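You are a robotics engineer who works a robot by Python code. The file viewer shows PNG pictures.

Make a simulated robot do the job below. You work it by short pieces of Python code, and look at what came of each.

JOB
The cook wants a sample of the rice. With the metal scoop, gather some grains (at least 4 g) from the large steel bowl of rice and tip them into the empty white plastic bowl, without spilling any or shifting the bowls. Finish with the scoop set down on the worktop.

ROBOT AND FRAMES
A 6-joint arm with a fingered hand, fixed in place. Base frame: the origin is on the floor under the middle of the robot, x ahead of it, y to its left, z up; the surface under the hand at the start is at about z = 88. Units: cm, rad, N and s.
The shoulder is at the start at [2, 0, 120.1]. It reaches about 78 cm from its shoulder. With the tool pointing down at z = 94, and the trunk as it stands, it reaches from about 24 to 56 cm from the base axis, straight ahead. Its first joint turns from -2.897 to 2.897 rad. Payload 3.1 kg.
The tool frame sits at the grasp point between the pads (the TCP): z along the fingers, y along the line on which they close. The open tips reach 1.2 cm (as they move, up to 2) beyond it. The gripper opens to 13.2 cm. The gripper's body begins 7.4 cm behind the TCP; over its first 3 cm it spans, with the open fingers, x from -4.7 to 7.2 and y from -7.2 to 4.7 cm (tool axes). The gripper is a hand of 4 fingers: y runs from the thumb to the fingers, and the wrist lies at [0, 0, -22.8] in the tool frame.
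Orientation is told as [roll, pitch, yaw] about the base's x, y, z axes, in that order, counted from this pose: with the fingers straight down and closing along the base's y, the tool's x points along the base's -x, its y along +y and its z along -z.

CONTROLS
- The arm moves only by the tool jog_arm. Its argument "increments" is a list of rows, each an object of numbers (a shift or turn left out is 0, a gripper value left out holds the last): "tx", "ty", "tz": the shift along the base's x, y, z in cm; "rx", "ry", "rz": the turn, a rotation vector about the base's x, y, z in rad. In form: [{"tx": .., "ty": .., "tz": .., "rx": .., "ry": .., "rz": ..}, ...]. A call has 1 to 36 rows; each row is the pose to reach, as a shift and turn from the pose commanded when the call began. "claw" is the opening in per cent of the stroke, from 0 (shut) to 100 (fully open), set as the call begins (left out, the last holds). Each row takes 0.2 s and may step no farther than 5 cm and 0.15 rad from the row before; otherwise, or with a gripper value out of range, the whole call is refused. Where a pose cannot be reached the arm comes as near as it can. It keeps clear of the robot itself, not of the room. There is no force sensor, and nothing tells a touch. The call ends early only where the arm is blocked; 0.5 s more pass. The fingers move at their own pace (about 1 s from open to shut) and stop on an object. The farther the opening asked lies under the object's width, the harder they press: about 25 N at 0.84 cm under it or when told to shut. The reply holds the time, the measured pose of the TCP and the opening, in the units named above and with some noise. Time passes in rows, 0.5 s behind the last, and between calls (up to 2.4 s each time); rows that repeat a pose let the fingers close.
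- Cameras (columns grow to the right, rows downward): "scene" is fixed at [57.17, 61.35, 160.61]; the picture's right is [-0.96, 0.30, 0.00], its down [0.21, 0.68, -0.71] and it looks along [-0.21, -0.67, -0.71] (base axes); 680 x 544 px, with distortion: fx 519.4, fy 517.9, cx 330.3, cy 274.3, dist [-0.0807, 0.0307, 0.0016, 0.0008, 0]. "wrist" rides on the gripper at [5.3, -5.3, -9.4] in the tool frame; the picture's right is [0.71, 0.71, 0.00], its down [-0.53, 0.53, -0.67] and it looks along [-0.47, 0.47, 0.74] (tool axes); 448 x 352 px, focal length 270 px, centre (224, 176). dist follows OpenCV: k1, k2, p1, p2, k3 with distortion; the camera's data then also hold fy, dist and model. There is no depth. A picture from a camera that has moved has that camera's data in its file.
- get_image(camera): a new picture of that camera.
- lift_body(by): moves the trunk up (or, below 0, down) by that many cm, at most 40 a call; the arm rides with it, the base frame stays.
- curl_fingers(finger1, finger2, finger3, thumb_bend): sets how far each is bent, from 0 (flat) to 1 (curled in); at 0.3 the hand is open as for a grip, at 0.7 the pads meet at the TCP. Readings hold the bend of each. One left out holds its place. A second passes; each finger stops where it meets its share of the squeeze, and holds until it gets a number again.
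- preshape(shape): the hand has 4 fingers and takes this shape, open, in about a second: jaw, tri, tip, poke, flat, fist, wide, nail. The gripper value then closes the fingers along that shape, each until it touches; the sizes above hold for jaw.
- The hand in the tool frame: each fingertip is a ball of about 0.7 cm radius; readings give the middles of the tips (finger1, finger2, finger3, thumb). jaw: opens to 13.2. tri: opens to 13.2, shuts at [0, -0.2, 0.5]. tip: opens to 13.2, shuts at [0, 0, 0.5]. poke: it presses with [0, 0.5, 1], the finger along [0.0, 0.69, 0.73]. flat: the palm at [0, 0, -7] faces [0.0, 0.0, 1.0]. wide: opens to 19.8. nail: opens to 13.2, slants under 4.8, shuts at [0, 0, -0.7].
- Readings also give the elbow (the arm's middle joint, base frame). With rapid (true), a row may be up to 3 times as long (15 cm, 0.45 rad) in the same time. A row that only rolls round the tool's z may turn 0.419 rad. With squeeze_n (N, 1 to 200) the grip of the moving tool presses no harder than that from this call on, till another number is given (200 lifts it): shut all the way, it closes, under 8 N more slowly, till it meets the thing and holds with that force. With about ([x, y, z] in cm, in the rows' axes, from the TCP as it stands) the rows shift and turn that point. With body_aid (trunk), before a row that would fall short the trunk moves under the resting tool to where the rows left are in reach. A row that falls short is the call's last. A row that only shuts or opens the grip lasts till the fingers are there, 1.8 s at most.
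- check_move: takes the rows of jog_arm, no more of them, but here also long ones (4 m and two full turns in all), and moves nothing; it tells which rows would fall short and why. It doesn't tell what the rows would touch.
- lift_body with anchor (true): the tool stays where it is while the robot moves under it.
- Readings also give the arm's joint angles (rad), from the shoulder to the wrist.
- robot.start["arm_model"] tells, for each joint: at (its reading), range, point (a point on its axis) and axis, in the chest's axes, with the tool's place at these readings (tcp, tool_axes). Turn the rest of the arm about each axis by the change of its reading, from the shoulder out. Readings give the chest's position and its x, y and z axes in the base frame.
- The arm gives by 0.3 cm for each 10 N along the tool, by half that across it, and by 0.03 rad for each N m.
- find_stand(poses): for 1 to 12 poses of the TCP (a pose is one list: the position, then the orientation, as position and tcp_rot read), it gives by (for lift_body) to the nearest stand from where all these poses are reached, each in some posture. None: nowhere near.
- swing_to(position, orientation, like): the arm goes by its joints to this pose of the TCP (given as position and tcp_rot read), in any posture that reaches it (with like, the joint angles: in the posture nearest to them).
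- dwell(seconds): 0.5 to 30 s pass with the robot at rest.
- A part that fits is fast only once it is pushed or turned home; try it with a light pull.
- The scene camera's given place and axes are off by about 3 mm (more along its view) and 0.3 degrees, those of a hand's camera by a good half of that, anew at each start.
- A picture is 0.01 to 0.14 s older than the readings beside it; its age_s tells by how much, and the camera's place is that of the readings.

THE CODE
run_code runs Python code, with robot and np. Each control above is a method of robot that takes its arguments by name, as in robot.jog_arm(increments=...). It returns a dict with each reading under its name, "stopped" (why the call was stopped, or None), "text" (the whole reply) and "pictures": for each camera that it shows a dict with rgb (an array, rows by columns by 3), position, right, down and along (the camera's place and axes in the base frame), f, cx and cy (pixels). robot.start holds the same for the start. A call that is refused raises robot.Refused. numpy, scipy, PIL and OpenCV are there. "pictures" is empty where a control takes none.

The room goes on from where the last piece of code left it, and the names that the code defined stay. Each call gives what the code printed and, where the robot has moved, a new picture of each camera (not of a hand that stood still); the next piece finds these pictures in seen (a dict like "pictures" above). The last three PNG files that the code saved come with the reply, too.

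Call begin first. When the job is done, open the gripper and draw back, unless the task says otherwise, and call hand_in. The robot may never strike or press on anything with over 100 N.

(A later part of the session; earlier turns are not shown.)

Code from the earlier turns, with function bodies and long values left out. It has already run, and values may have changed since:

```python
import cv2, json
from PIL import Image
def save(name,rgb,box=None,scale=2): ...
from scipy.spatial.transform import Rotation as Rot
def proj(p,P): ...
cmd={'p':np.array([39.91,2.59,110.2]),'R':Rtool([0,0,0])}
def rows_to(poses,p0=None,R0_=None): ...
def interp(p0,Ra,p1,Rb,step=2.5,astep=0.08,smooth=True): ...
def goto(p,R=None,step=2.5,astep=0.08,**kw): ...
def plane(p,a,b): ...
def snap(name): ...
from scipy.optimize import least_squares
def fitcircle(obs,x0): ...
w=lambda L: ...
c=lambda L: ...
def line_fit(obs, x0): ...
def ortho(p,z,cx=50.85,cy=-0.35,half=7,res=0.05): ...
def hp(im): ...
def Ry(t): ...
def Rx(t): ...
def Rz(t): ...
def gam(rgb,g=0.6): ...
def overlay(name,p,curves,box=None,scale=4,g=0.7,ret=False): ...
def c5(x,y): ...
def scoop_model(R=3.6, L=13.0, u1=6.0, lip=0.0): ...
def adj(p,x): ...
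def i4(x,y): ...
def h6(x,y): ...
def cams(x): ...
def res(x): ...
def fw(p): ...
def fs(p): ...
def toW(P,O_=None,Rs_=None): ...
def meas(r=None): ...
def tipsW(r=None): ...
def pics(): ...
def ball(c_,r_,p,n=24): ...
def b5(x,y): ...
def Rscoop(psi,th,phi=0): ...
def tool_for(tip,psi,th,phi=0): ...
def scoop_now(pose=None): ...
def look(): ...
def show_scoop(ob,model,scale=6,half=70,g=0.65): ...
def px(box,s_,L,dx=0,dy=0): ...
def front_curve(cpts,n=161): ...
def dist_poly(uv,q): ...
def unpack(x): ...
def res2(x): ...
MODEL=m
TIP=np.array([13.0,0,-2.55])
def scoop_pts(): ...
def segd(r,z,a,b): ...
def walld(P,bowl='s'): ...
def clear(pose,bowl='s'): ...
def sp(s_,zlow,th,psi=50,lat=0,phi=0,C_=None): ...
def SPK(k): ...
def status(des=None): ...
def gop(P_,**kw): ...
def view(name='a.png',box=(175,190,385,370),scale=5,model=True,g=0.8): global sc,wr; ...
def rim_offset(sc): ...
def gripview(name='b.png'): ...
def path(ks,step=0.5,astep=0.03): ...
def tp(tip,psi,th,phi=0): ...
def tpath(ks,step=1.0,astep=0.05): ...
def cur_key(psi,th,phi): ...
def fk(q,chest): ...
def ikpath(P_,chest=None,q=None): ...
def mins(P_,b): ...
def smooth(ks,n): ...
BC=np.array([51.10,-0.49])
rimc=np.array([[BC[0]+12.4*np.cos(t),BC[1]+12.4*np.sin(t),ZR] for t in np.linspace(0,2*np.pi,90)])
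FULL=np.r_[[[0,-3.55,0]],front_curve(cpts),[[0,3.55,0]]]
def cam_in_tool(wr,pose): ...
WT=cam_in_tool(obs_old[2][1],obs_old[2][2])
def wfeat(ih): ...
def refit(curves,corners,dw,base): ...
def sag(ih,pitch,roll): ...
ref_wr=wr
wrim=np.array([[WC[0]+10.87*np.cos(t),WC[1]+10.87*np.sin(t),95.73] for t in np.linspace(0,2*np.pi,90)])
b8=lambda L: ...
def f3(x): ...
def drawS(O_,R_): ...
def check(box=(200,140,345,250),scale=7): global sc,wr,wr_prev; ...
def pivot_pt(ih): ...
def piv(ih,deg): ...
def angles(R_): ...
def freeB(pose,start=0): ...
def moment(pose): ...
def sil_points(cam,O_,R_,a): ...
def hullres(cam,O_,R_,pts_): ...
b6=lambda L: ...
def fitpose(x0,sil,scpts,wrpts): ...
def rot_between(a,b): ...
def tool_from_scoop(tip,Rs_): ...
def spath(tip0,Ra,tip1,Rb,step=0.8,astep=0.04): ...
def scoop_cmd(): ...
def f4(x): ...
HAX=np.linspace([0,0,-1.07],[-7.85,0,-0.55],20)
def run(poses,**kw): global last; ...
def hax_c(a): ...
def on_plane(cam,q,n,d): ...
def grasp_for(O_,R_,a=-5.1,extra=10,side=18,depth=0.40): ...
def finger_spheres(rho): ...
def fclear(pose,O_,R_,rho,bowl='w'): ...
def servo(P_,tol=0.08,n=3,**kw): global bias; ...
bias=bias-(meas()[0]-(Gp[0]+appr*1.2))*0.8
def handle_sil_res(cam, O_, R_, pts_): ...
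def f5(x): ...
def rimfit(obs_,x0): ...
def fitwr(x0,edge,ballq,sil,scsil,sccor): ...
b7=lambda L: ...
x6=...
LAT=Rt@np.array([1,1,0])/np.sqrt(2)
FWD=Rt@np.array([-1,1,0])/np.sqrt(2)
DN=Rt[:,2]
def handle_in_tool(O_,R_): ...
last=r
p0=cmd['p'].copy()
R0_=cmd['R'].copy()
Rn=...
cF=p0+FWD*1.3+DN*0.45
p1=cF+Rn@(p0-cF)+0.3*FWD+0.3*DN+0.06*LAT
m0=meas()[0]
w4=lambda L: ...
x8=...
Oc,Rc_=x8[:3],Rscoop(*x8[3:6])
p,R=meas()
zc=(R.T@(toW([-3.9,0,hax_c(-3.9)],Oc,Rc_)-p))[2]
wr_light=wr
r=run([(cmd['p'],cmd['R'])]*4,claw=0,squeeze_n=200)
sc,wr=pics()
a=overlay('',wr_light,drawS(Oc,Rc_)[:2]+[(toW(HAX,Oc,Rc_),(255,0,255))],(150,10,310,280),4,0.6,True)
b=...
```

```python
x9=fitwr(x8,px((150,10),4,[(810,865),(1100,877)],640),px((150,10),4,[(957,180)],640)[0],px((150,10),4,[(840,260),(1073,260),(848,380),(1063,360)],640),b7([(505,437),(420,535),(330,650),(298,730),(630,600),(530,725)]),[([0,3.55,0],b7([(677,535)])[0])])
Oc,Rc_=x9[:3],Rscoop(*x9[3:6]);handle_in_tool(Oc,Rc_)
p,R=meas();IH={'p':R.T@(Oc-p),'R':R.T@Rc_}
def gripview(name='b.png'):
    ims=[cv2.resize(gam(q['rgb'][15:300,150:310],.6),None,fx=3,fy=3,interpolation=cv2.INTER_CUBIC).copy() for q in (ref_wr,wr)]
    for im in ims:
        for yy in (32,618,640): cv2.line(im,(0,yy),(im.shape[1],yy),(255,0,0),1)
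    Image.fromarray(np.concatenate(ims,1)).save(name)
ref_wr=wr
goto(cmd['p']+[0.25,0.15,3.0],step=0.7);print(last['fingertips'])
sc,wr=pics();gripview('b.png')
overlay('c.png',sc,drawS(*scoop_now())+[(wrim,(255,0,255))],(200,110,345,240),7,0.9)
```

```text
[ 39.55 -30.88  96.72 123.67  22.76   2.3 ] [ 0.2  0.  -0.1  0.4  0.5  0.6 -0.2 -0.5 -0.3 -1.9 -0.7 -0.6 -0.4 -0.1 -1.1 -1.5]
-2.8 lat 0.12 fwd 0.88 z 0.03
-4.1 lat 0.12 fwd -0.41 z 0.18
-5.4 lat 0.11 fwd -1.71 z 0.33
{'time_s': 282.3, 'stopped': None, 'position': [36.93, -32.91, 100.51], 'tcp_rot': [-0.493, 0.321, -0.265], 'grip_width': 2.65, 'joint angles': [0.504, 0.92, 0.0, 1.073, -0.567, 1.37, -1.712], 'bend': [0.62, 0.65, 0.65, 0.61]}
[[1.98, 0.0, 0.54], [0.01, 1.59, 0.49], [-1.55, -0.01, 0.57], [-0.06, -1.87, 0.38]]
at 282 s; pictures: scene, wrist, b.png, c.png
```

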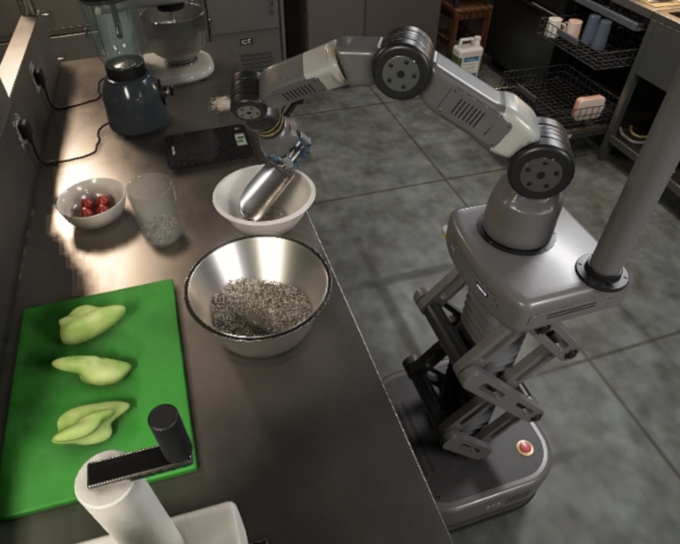

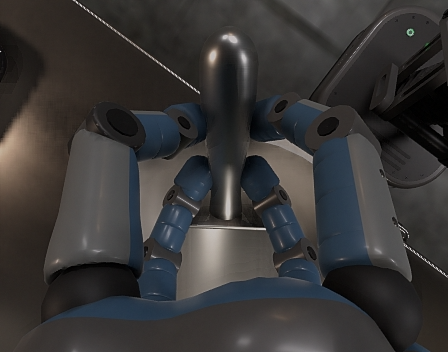

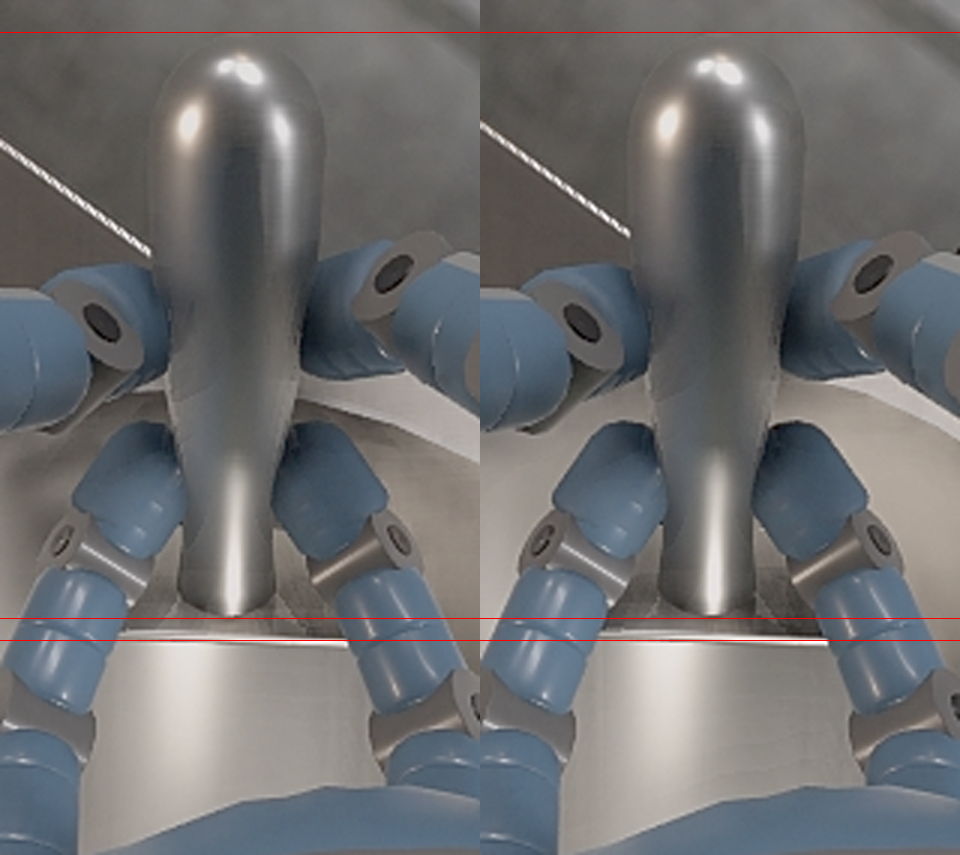

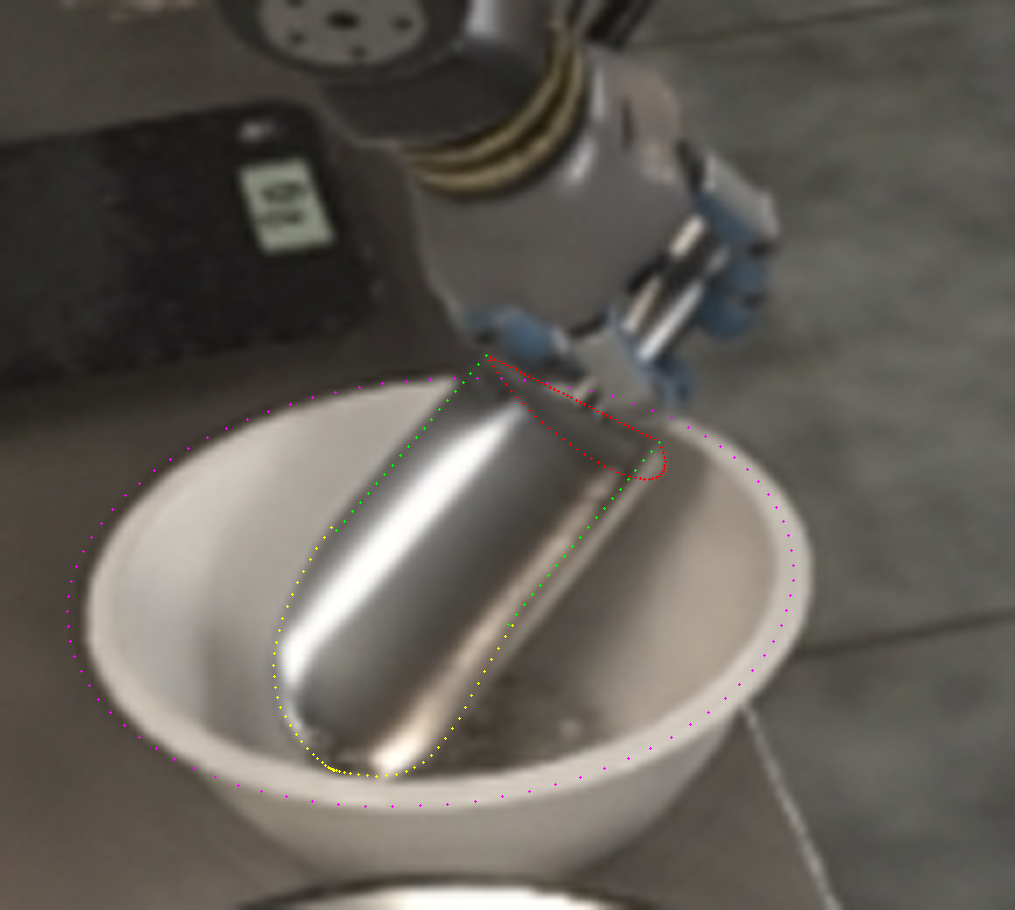

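```python
WC=np.array([44.5,-28.5])
def cam_at(pose):
    p,R=pose;q=dict(WT);q['position']=p+R@WT['position']
    for k in ('right','down','along'): q[k]=R@WT[k]
    return q
res_=[]
for psi in (130,145,160,175):
  for th in (0,10,20):
    for phi in (-10,0,10):
      for tx in (45,48,51,54):
        for ty in (-9,-6,-3):
            if np.hypot(tx-BC[0],ty-BC[1])>8.5: continue
            P_=tool_for([tx,ty,101],psi,th,phi);cq=cam_at(P_);uv=proj(cq,[*WC,88.5])[0]
            sc_=min(np.linalg.norm(uv-[135,50]),np.linalg.norm(uv-[320,48]))
            res_.append((round(sc_),psi,th,phi,tx,ty,uv,np.linalg.norm(cq['position']-[*WC,88.5])))
res_.sort(key=lambda t:t[0])
for t in res_[:10]: print(t)
t0,Ra=scoop_cmd();print(t0,angles(Ra))
```

```text
(5, 145, 10, 10, 45, -3, array([130.59,  47.  ]), np.float64(33.18356896624712))
(5, 160, 10, -10, 45, -6, array([130.26,  50.42]), np.float64(29.263065675379686))
(7, 145, 0, 10, 45, -6, array([127.83,  51.62]), np.float64(29.330707320405473))
(7, 160, 20, -10, 45, -3, array([127.79,  49.8 ]), np.float64(33.39630898784871))
(8, 145, 10, 0, 48, -6, array([135.21,  58.06]), np.float64(30.672236240098684))
(10, 145, 20, 0, 48, -3, array([132.52,  59.52]), np.float64(34.81867262860602))
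(14, 130, 10, 0, 54, -6, array([122.84,  43.44]), np.float64(31.123134327901383))
(14, 145, 10, -10, 51, -6, array([124.96,  40.39]), np.float64(29.39042871122468))
(15, 130, 10, 10, 51, -3, array([120.75,  44.63]), np.float64(33.78847466463287))
(16, 130, 0, 10, 51, -6, array([120.92,  42.89]), np.float64(29.548832796376313))
[ 49.06 -24.7   92.64] [123.55  22.18   2.3 ]
at 282 s; pictures: none, as the robot has not moved
```

```python
k0=(*t0,*angles(Ra))
ks=[k0,(47.5,-26,98,128,12,0),(47,-25.5,104,135,-10,0),(48,-7,104,145,-8,0),(48,-6,101,145,6,0)]
P_=smooth(ks,32);Q=ikpath(P_);print(Q.min(0),Q.max(0),np.abs(np.diff(Q,axis=0)).max(0),mins(P_,'s'),mins(P_,'w'))
print(robot.check_move(increments=rows_to(P_))['text'][:60])
assert Q[:,2].min()>0.45 and Q[:,6].max()<0.05
run(P_);print(last['fingertips'])
sc,wr=pics();gripview('b.png')
save('a.png',gam(wr['rgb'],0.8),(60,0,220,120),7)
overlay('c.png',sc,drawS(*scoop_now())+[(wrim,(255,0,255))],(190,130,360,330),5,0.9)
```

```text
[ 0.32  0.48  1.06 -0.56  1.01 -2.39  0.  ] [ 0.82  0.92  1.6  -0.    1.38 -1.71  0.  ] [0.04 0.05 0.08 0.08 0.04 0.09 0.  ] {'front': 3.12, 'back': 2.85, 'hand': 9.16} {'front': 2.11, 'back': 3.52, 'hand': 3.32}
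every row is in reach
fingertips at the last pose, as now be
{'time_s': 289.2, 'stopped': None, 'position': [38.74, -19.64, 104.71], 'tcp_rot': [-0.251, 0.159, 0.156], 'grip_width': 2.63, 'joint angles': [0.33, 0.494, 0.0, 1.567, -0.326, 1.122, -1.927], 'bend': [0.63, 0.65, 0.65, 0.61]}
[[1.9, 0.07, 0.52], [0.01, 1.5, 0.41], [-1.55, -0.01, 0.57], [-0.06, -1.87, 0.38]]
at 290 s; pictures: scene, wrist, b.png, a.png, c.png
```

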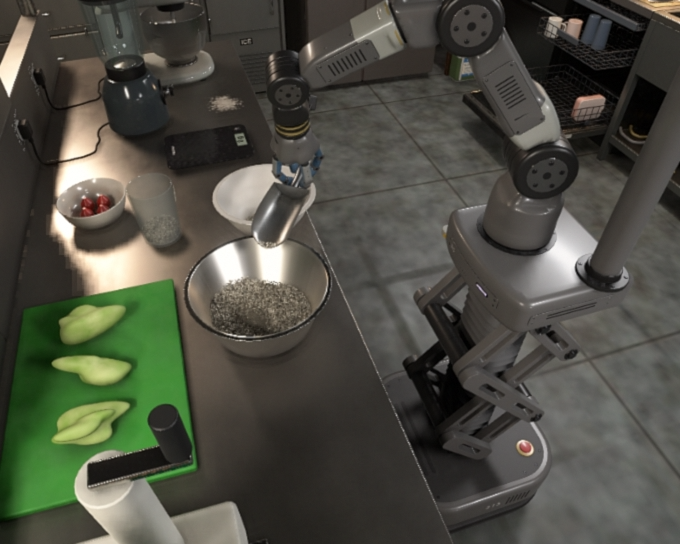

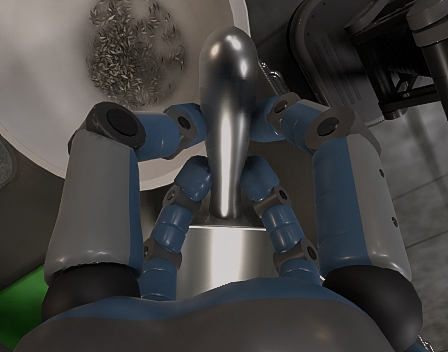

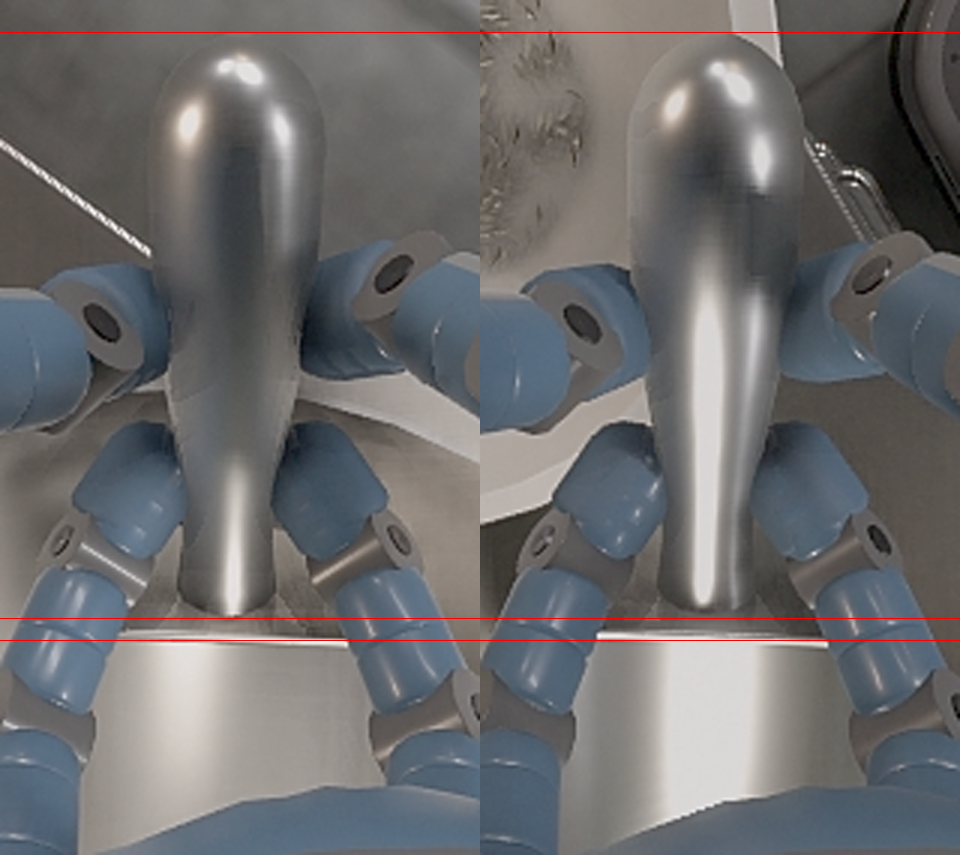

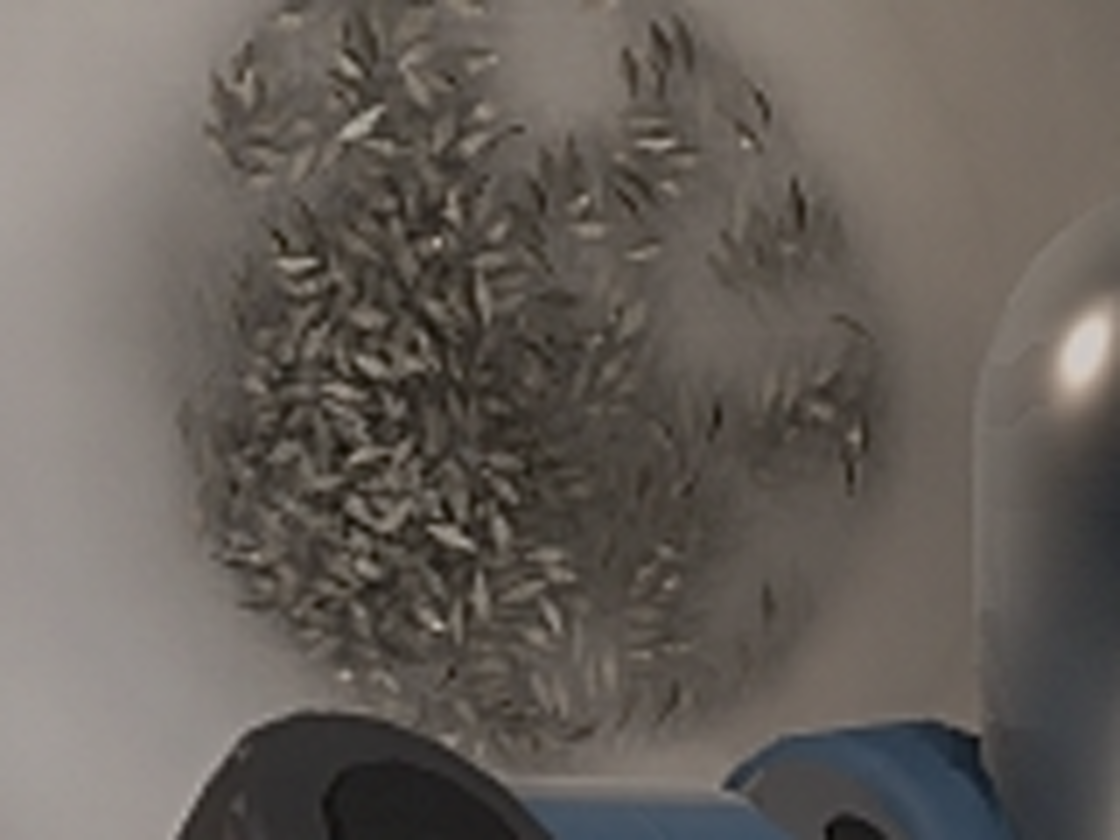

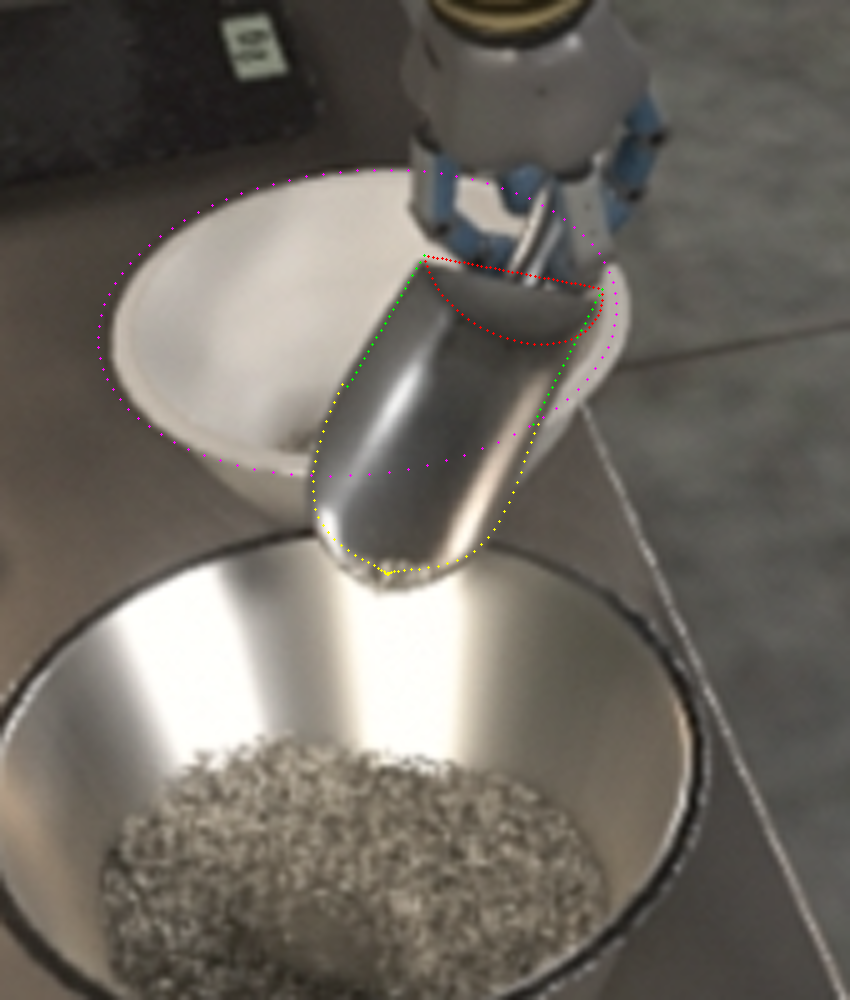

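```python
obs=[(sc,wr,meas())]
ks=[(48,-6,101,145,6,0),(50,-1,104,85,8,-8)]
P_=smooth(ks,14);Q=ikpath(P_);print(Q.min(0),Q.max(0),np.abs(np.diff(Q,axis=0)).max(0),mins(P_,'s'),mins(P_,'w'))
assert Q[:,2].min()>0.45 and Q[:,6].max()<0.05
run(P_);sc,wr=look()
for n,ob in zip('ac',obs): Image.fromarray(show_scoop(ob,MODEL,7,70)).save(n+'.png')
gripview('b.png')
```

```text
[ 0.05  0.37  1.56 -0.32  1.13 -1.91  0.  ] [ 0.32  0.5   1.65  0.09  1.45 -0.78  0.  ] [0.03 0.02 0.02 0.05 0.05 0.13 0.  ] {'front': 3.19, 'back': 2.89, 'hand': 8.5} {'front': 9.42, 'back': 5.97, 'hand': 7.2}
{'time_s': 293.8, 'stopped': None, 'position': [33.77, 0.12, 108.08], 'tcp_rot': [-0.179, 0.285, -0.89], 'grip_width': 2.63, 'joint angles': [0.059, 0.363, 0.0, 1.648, 0.086, 1.454, -0.791], 'bend': [0.63, 0.66, 0.65, 0.61]}
(214, 132, 354, 272)
(242, 161, 382, 301)
at 294 s; pictures: scene, wrist, a.png, c.png, b.png
```

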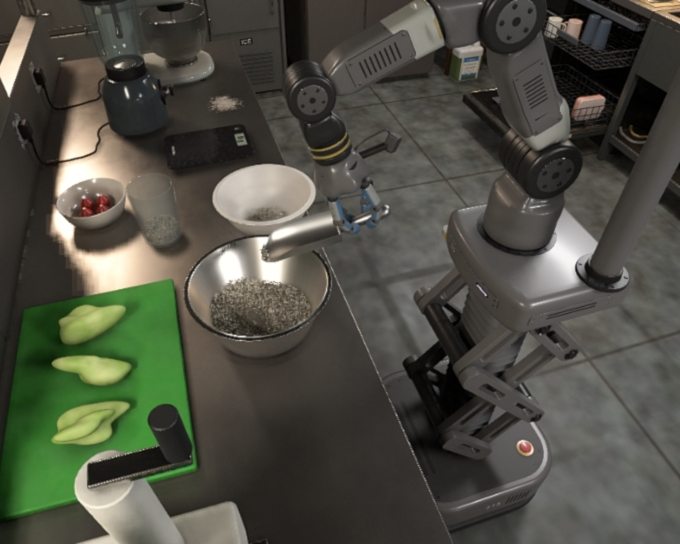

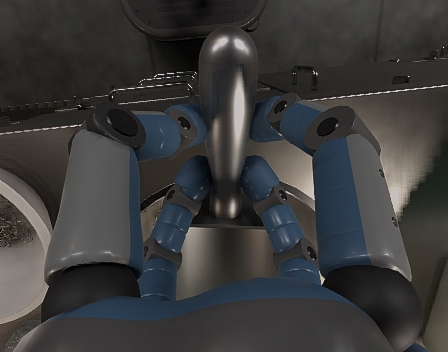

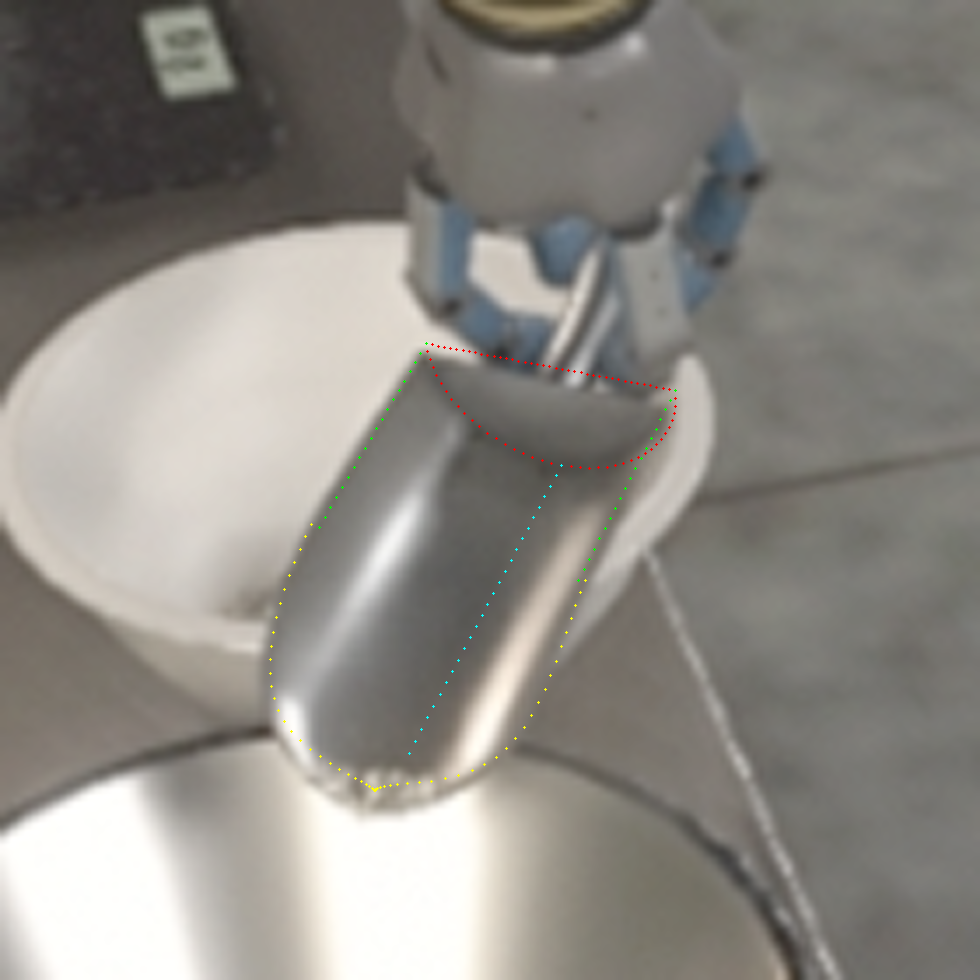

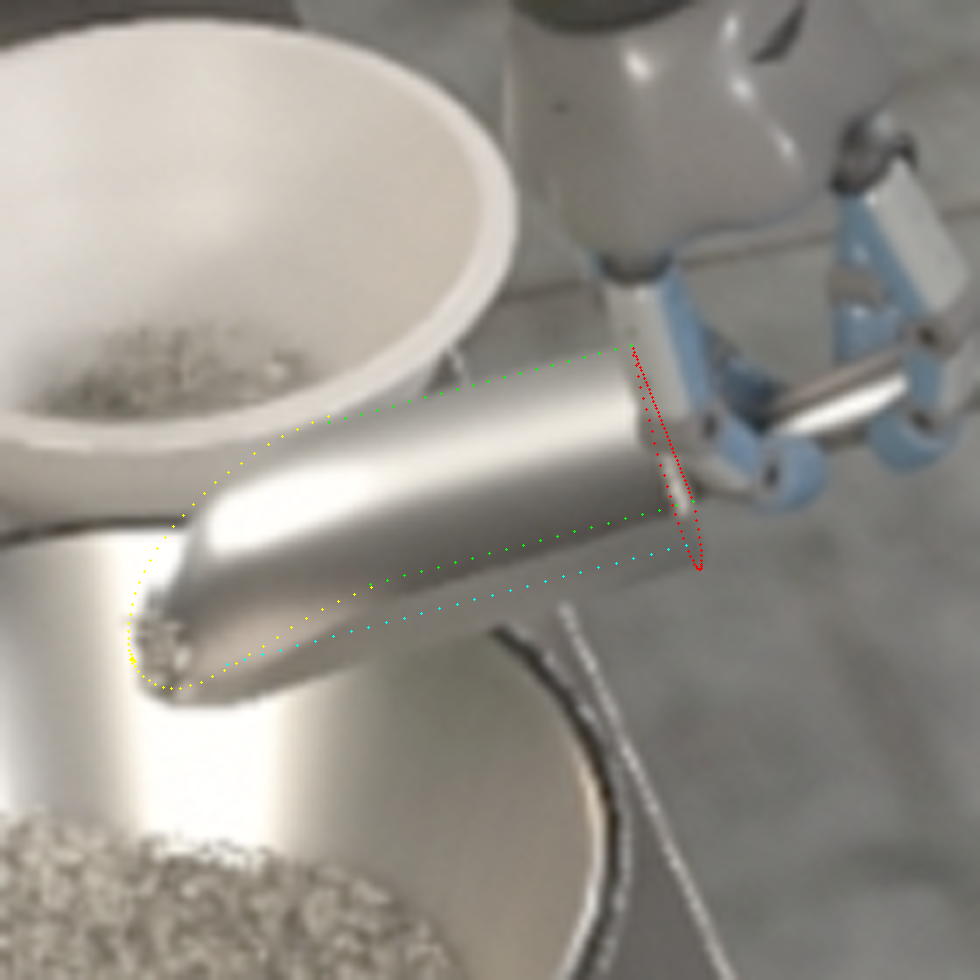

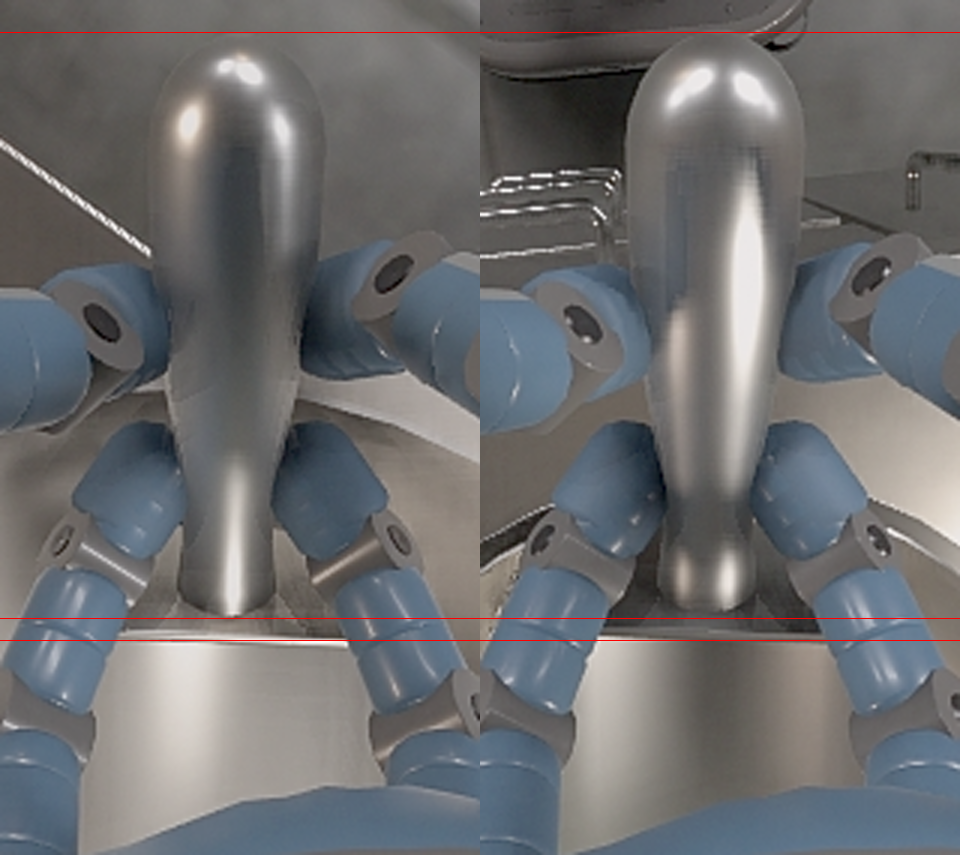

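```python
import inspect
print(len(obs))
ims=[]
for i in range(2):
    im=show_scoop(obs[i],MODEL,scale=7,half=70)
    print(type(im))
    (im if isinstance(im,Image.Image) else Image.fromarray(im)).save('v%d.png'%i)
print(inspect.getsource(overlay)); print(FULL.shape, [m.shape for m in MODEL])
```

```text
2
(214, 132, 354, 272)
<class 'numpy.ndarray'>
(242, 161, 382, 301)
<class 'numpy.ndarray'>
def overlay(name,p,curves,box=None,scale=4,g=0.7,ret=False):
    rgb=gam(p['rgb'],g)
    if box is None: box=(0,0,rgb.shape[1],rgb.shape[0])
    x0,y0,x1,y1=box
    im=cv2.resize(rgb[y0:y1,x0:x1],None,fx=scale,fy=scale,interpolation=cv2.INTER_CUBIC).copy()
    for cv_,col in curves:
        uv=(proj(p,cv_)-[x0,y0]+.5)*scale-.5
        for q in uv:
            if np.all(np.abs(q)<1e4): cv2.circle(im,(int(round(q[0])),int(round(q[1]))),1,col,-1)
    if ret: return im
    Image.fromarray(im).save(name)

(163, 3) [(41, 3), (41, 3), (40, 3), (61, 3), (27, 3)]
at 294 s; pictures: v0.png, v1.png
```

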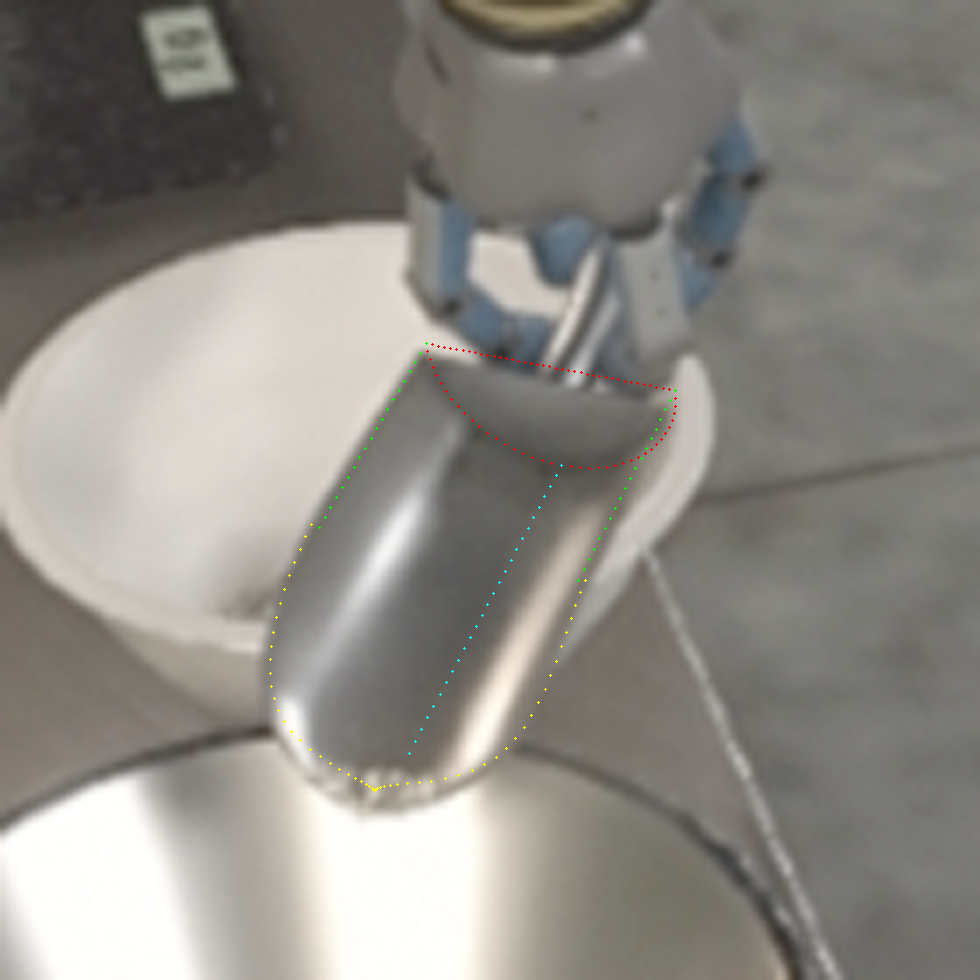

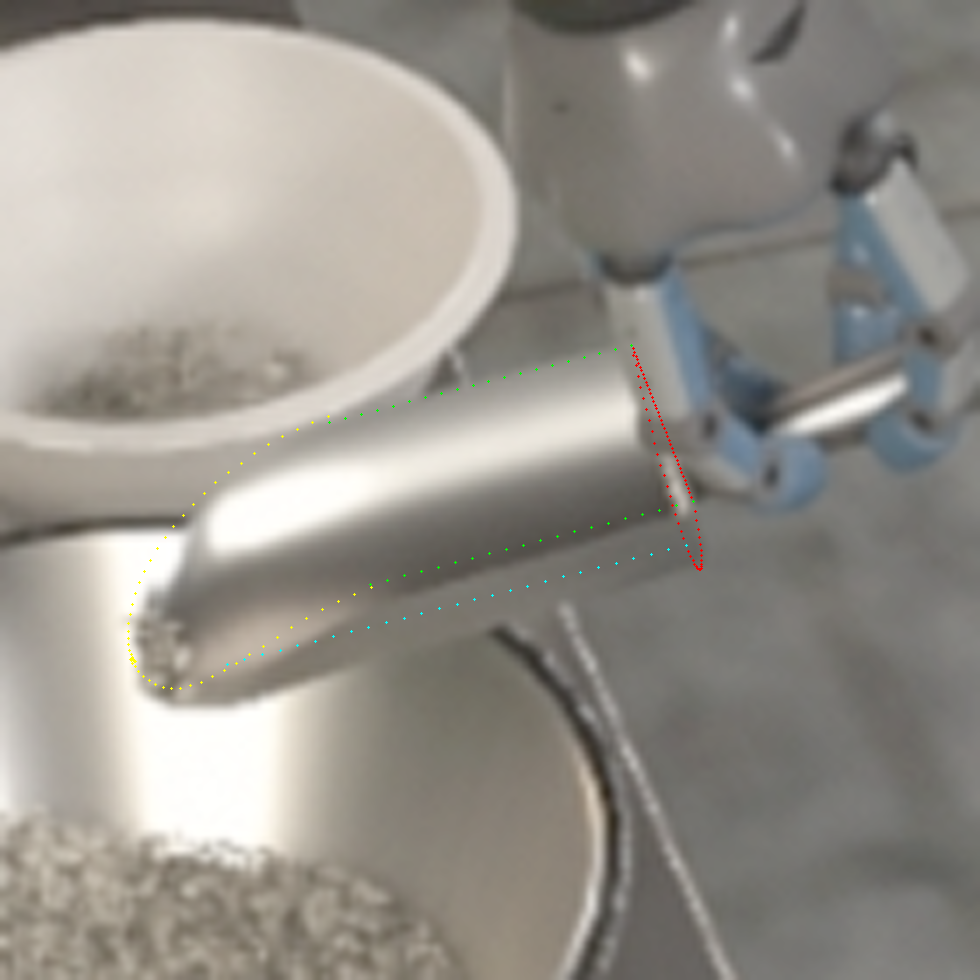

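```python
def PX(q,o): return (np.array(q,float)+.5)/7-.5+np.array(o)
o0=(214,132);o1=(242,161)
def fit2(base,corners,hulls,curves,ps=0.4,pr=0.08):
    def mk(x): return {'p':base['p']+base['R']@x[:3],'R':base['R']@Rot.from_rotvec(x[3:]).as_matrix()}
    def f(x):
        ih=mk(x);out=[]
        def OR(i):
            p,R=obs[i][2];return p+R@ih['p'],R@ih['R']
        for i,sg,q in corners: out+=list(proj(obs[i][0],toW([[0,3.55*sg,0]],*OR(i)))[0]-q)
        for i,L in hulls: out+=hullres(obs[i][0],*OR(i),L)
        for i,L in curves:
            uv=proj(obs[i][0],toW(FULL,*OR(i)));out+=[dist_poly(uv,q) for q in L]
        out+=list(x[:3]/ps)+list(x[3:]/pr)
        return np.array(out)
    print('before',np.round(f(np.zeros(6)),1))
    o=least_squares(f,np.zeros(6),loss='soft_l1');print(o.x[:3],np.degrees(o.x[3:]),np.round(o.fun,1));return mk(o.x)
IHn=fit2(IH,[(0,-1,PX((424,350),o0)),(0,1,PX((674,398),o0)),(1,-1,PX((630,350),o1)),(1,1,PX((686,515),o1))],
  [(0,[PX(q,o0) for q in [(266,660),(300,772),(380,813),(470,785),(530,725)]]),(1,[PX(q,o1) for q in [(400,415),(560,367),(250,468),(137,640),(170,700),(230,705),(450,640)]])],[])
IH_old=IH;IH=IHn
for i in range(2): Image.fromarray(show_scoop(obs[i],MODEL,scale=7,half=70)).save('v%d.png'%i)
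O_,R_=scoop_now();print(toW(TIP,O_,R_),angles(R_))
```

```text
before [ 0.  -1.   0.4 -1.1  0.1 -0.9  1.  -1.9  0.9  3.1  3.8  0.7  0.1 -1.9 -0.9 -1.1 -1.   0.3  0.8  0.2  0.   0.   0.   0.   0.   0. ]
[ 0.12 -0.03 -0.19] [ 0.36  1.65 -1.76] [-0.  -0.2 -0.1  0.4  0.2  0.  -0.3 -0.7 -0.4  0.8  1.7 -0.3  0.6 -0.6  0.2  0.3 -0.5 -0.9 -0.4 -0.9  0.3 -0.1 -0.5  0.1  0.4 -0.4]
(213, 133, 353, 273)
(242, 163, 382, 303)
[ 49.87  -1.16 103.18] [83.79 10.39 -8.13]
at 294 s; pictures: v0.png, v1.png
```

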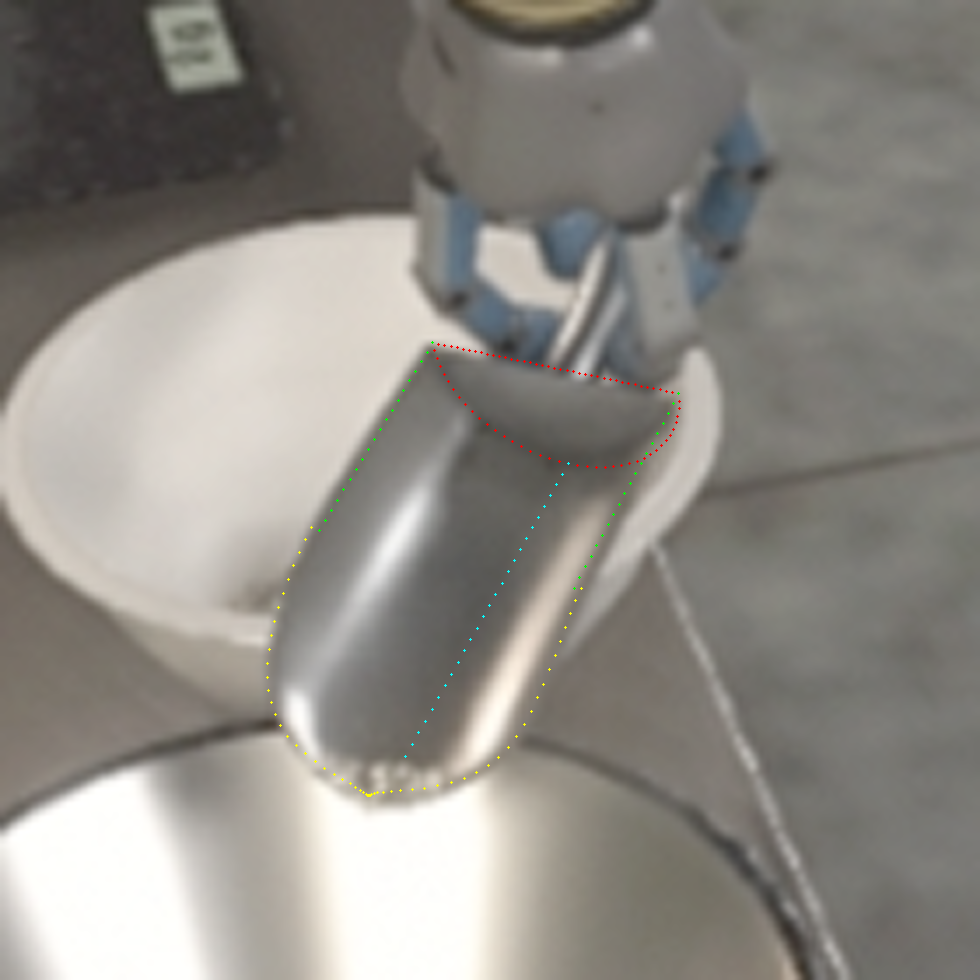

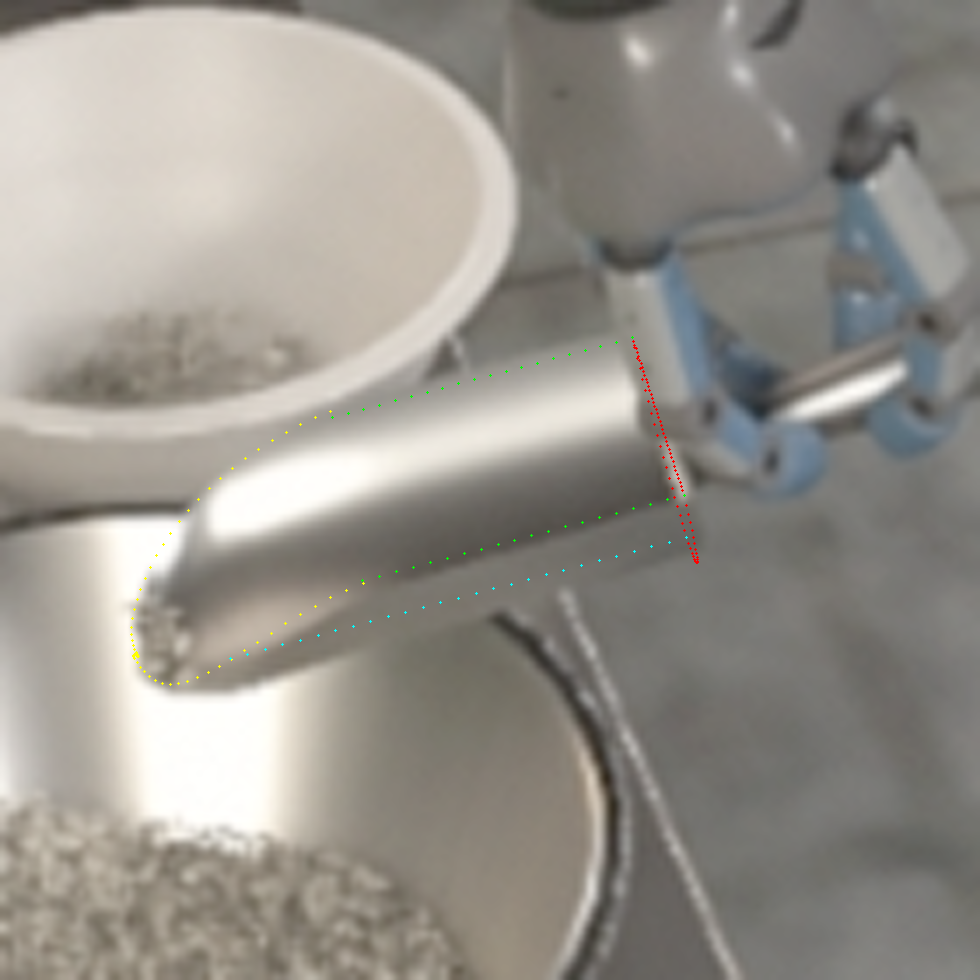

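```python
ST=[(-0.8,91.5,49),(-0.9,89.2,49),(-0.6,88.75,48),(0.4,88.62,45),(2.3,88.55,40),(4.5,88.5,36),(6.8,88.55,30.8),(7.0,88.95,28),(7.6,90.1,24),(8.4,92,17.8),(9.1,94.2,10.8),(9.4,96.5,4.3),(9.2,99.3,-3),(8,103,-10)]
def key_now():
    t,R_=scoop_cmd();a=angles(R_);return (*t,a[0]%360,a[1],a[2])
def key_of(P_):
    O_,R_=scoop_now(P_);a=angles(R_);return (*toW(TIP,O_,R_),a[0]%360,a[1],a[2])
print(np.round(key_now(),1))
for PSI in (130,150,165):
    k0=key_of(SPK((-0.8,101,40)))
    app=tpath([key_now(),k0,key_of(SPK(ST[0]))],1.5,0.08)
    P_=path(ST,1,0.06)
    Q=ikpath(app+P_)
    print(PSI,np.round(k0,1),mins([(p-bias,R) for p,R in app],'s'),mins([(p-bias,R) for p,R in P_],'s'),mins([(p-bias,R) for p,R in app+P_],'w'))
    print(np.round(Q.min(0),2),np.round(Q.max(0),2))
    for k in ST[::2]: print('  ',k,{a:float(b) for a,b in clear(SPK(k)).items()})
sc,wr=pics();overlay('a.png',sc,[(rimc,(255,0,255))],(175,220,385,390),5,0.9)
gripview('b.png')
```

```text
[ 49.9  -1.3 103.4  83.5   9.9  -8.1]
130 [ 50.3  -0.8 101.1 130.   40.    4. ] {'front': 5.65, 'back': 3.08, 'hand': 5.25} {'front': 1.37, 'back': 1.47, 'hand': 2.03} {'front': 13.83, 'back': 9.98, 'hand': 10.25}
[-0.15  0.41  0.44 -0.73  0.93 -1.6   0.  ] [ 0.09  1.29  1.64  0.05  2.15 -0.83  0.  ]
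   (-0.8, 91.5, 49) {'low': 91.5, 'front': 5.65, 'back': 3.08, 'hand': 5.25}
   (-0.6, 88.75, 48) {'low': 88.75, 'front': 4.92, 'back': 1.47, 'hand': 2.47}
   (2.3, 88.55, 40) {'low': 88.55, 'front': 5.03, 'back': 2.64, 'hand': 2.1}
   (6.8, 88.55, 30.8) {'low': 88.55, 'front': 1.77, 'back': 2.62, 'hand': 2.74}
   (7.6, 90.1, 24) {'low': 90.1, 'front': 1.52, 'back': 2.02, 'hand': 2.34}
   (9.1, 94.2, 10.8) {'low': 94.2, 'front': 1.42, 'back': 1.86, 'hand': 2.48}
   (9.2, 99.3, -3) {'low': 98.82, 'front': 3.44, 'back': 2.46, 'hand': 2.95}
150 [ 50.4  -1.  101.1 150.   40.    4. ] {'front': 5.65, 'back': 3.08, 'hand': 5.25} {'front': 1.37, 'back': 1.47, 'hand': 2.03} {'front': 13.78, 'back': 8.1, 'hand': 8.79}
[-0.18  0.41  0.93 -0.84  0.95 -1.98  0.  ] [ 0.16  1.07  1.58  0.05  1.87 -0.84  0.  ]
   (-0.8, 91.5, 49) {'low': 91.5, 'front': 5.65, 'back': 3.08, 'hand': 5.25}
   (-0.6, 88.75, 48) {'low': 88.75, 'front': 4.92, 'back': 1.47, 'hand': 2.47}
   (2.3, 88.55, 40) {'low': 88.55, 'front': 5.03, 'back': 2.64, 'hand': 2.1}
   (6.8, 88.55, 30.8) {'low': 88.55, 'front': 1.77, 'back': 2.62, 'hand': 2.74}
   (7.6, 90.1, 24) {'low': 90.1, 'front': 1.52, 'back': 2.02, 'hand': 2.34}
   (9.1, 94.2, 10.8) {'low': 94.2, 'front': 1.42, 'back': 1.86, 'hand': 2.48}
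   (9.2, 99.3, -3) {'low': 98.82, 'front': 3.44, 'back': 2.46, 'hand': 2.95}
165 [ 50.6  -1.2 101.1 165.   40.    4. ] {'front': 5.65, 'back': 3.08, 'hand': 5.25} {'front': 1.37, 'back': 1.47, 'hand': 2.03} {'front': 13.69, 'back': 7.33, 'hand': 8.37}
[-0.19  0.4   1.02 -0.96  0.97 -2.3   0.  ] [ 0.19  0.96  1.58  0.05  1.79 -0.84  0.  ]
   (-0.8, 91.5, 49) {'low': 91.5, 'front': 5.65, 'back': 3.08, 'hand': 5.25}
   (-0.6, 88.75, 48) {'low': 88.75, 'front': 4.92, 'back': 1.47, 'hand': 2.47}
   (2.3, 88.55, 40) {'low': 88.55, 'front': 5.03, 'back': 2.64, 'hand': 2.1}
   (6.8, 88.55, 30.8) {'low': 88.55, 'front': 1.77, 'back': 2.62, 'hand': 2.74}
   (7.6, 90.1, 24) {'low': 90.1, 'front': 1.52, 'back': 2.02, 'hand': 2.34}
   (9.1, 94.2, 10.8) {'low': 94.2, 'front': 1.42, 'back': 1.86, 'hand': 2.48}
   (9.2, 99.3, -3) {'low': 98.82, 'front': 3.44, 'back': 2.46, 'hand': 2.95}
at 294 s; pictures: a.png, b.png
```

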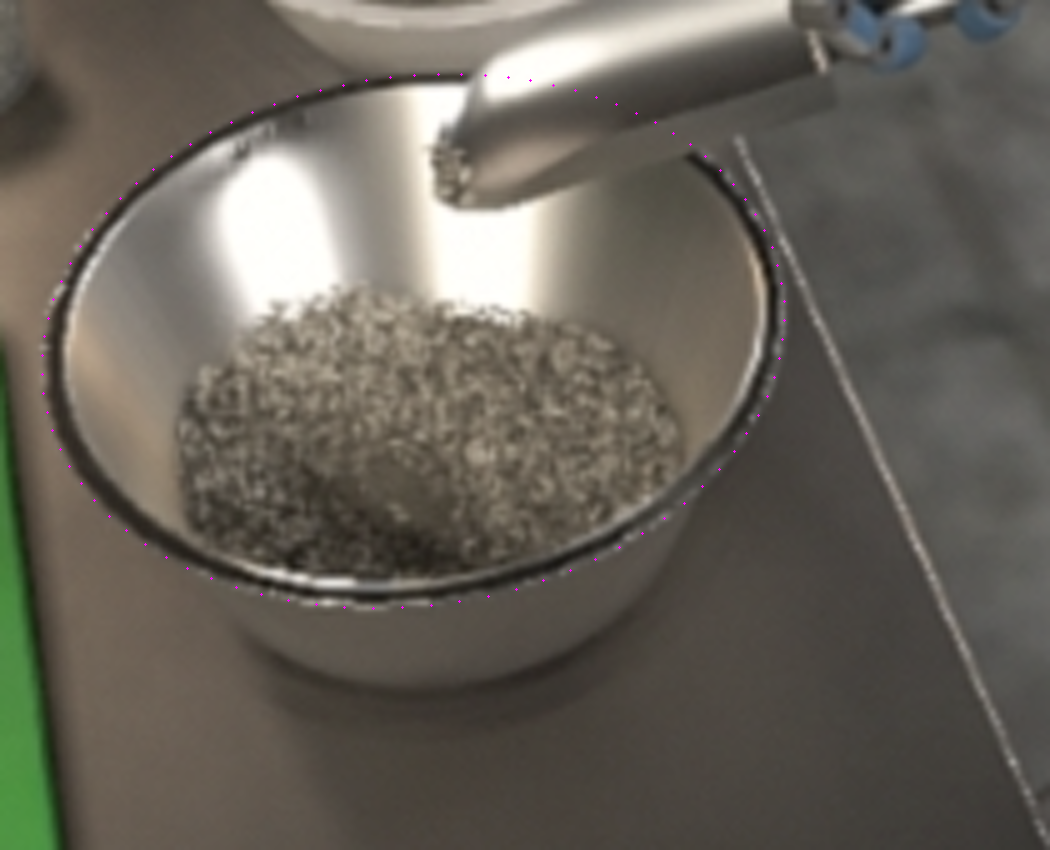

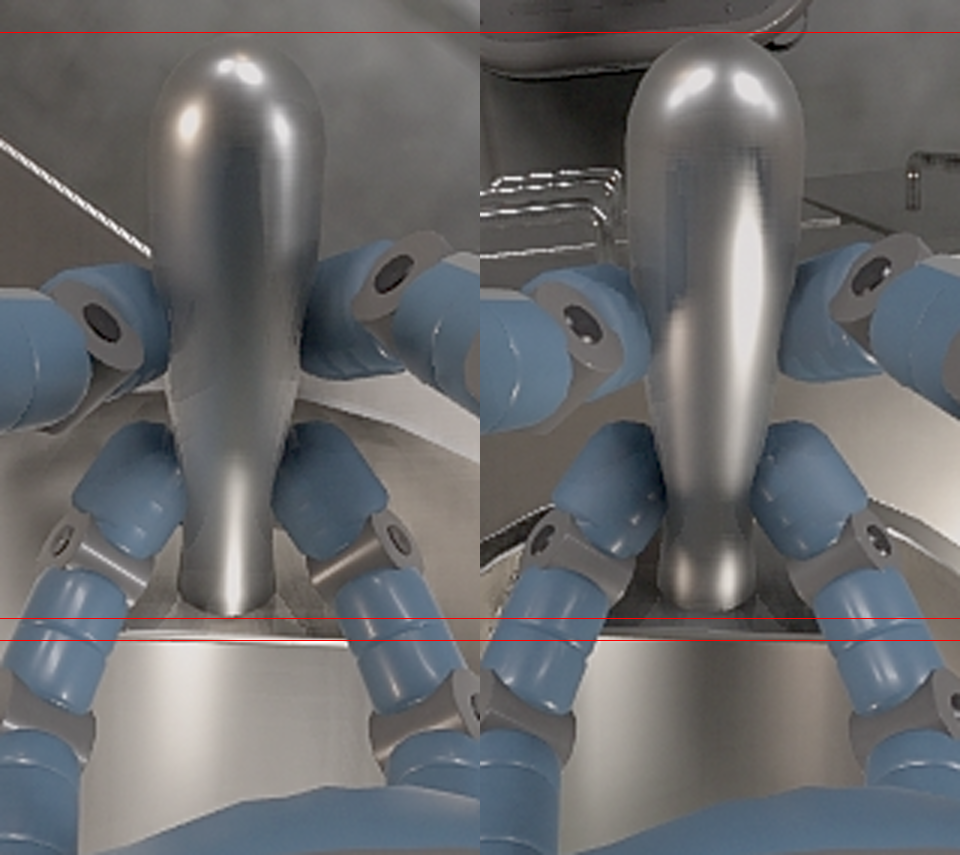

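```python
PSI=165
k0=key_of(SPK((-0.8,99.5,42)))
kn=key_now()
P_=smooth([kn,(50.3,-1.2,102,125,25,-2),k0],30)
print(mins([(p-bias,R) for p,R in P_],'s'),mins([(p-bias,R) for p,R in P_],'w'))
r=run(P_);status()
sc,wr=look()
Image.fromarray(show_scoop(obs[-1],MODEL,scale=7,half=70)).save('a.png');gripview('b.png')
```

```text
{'front': 7.92, 'back': 6.28, 'hand': 9.11} {'front': 14.68, 'back': 13.13, 'hand': 14.69}
{'time_s': 300.3, 'stopped': None, 'position': [47.68, -11.99, 112.1], 'tcp_rot': [-0.767, 0.515, 0.395], 'grip_width': 2.67, 'joint angles': [-0.12, 0.723, 0.0, 1.18, -0.873, 1.511, -1.874], 'bend': [0.63, 0.66, 0.65, 0.61]}
tip [50.41 -1.25 99.38] s -0.91 pitch 42.3 {'low': 99.3, 'front': 7.7, 'back': 7.34, 'hand': 11.76}
(188, 147, 328, 287)
at 301 s; pictures: scene, wrist, a.png, b.png
```

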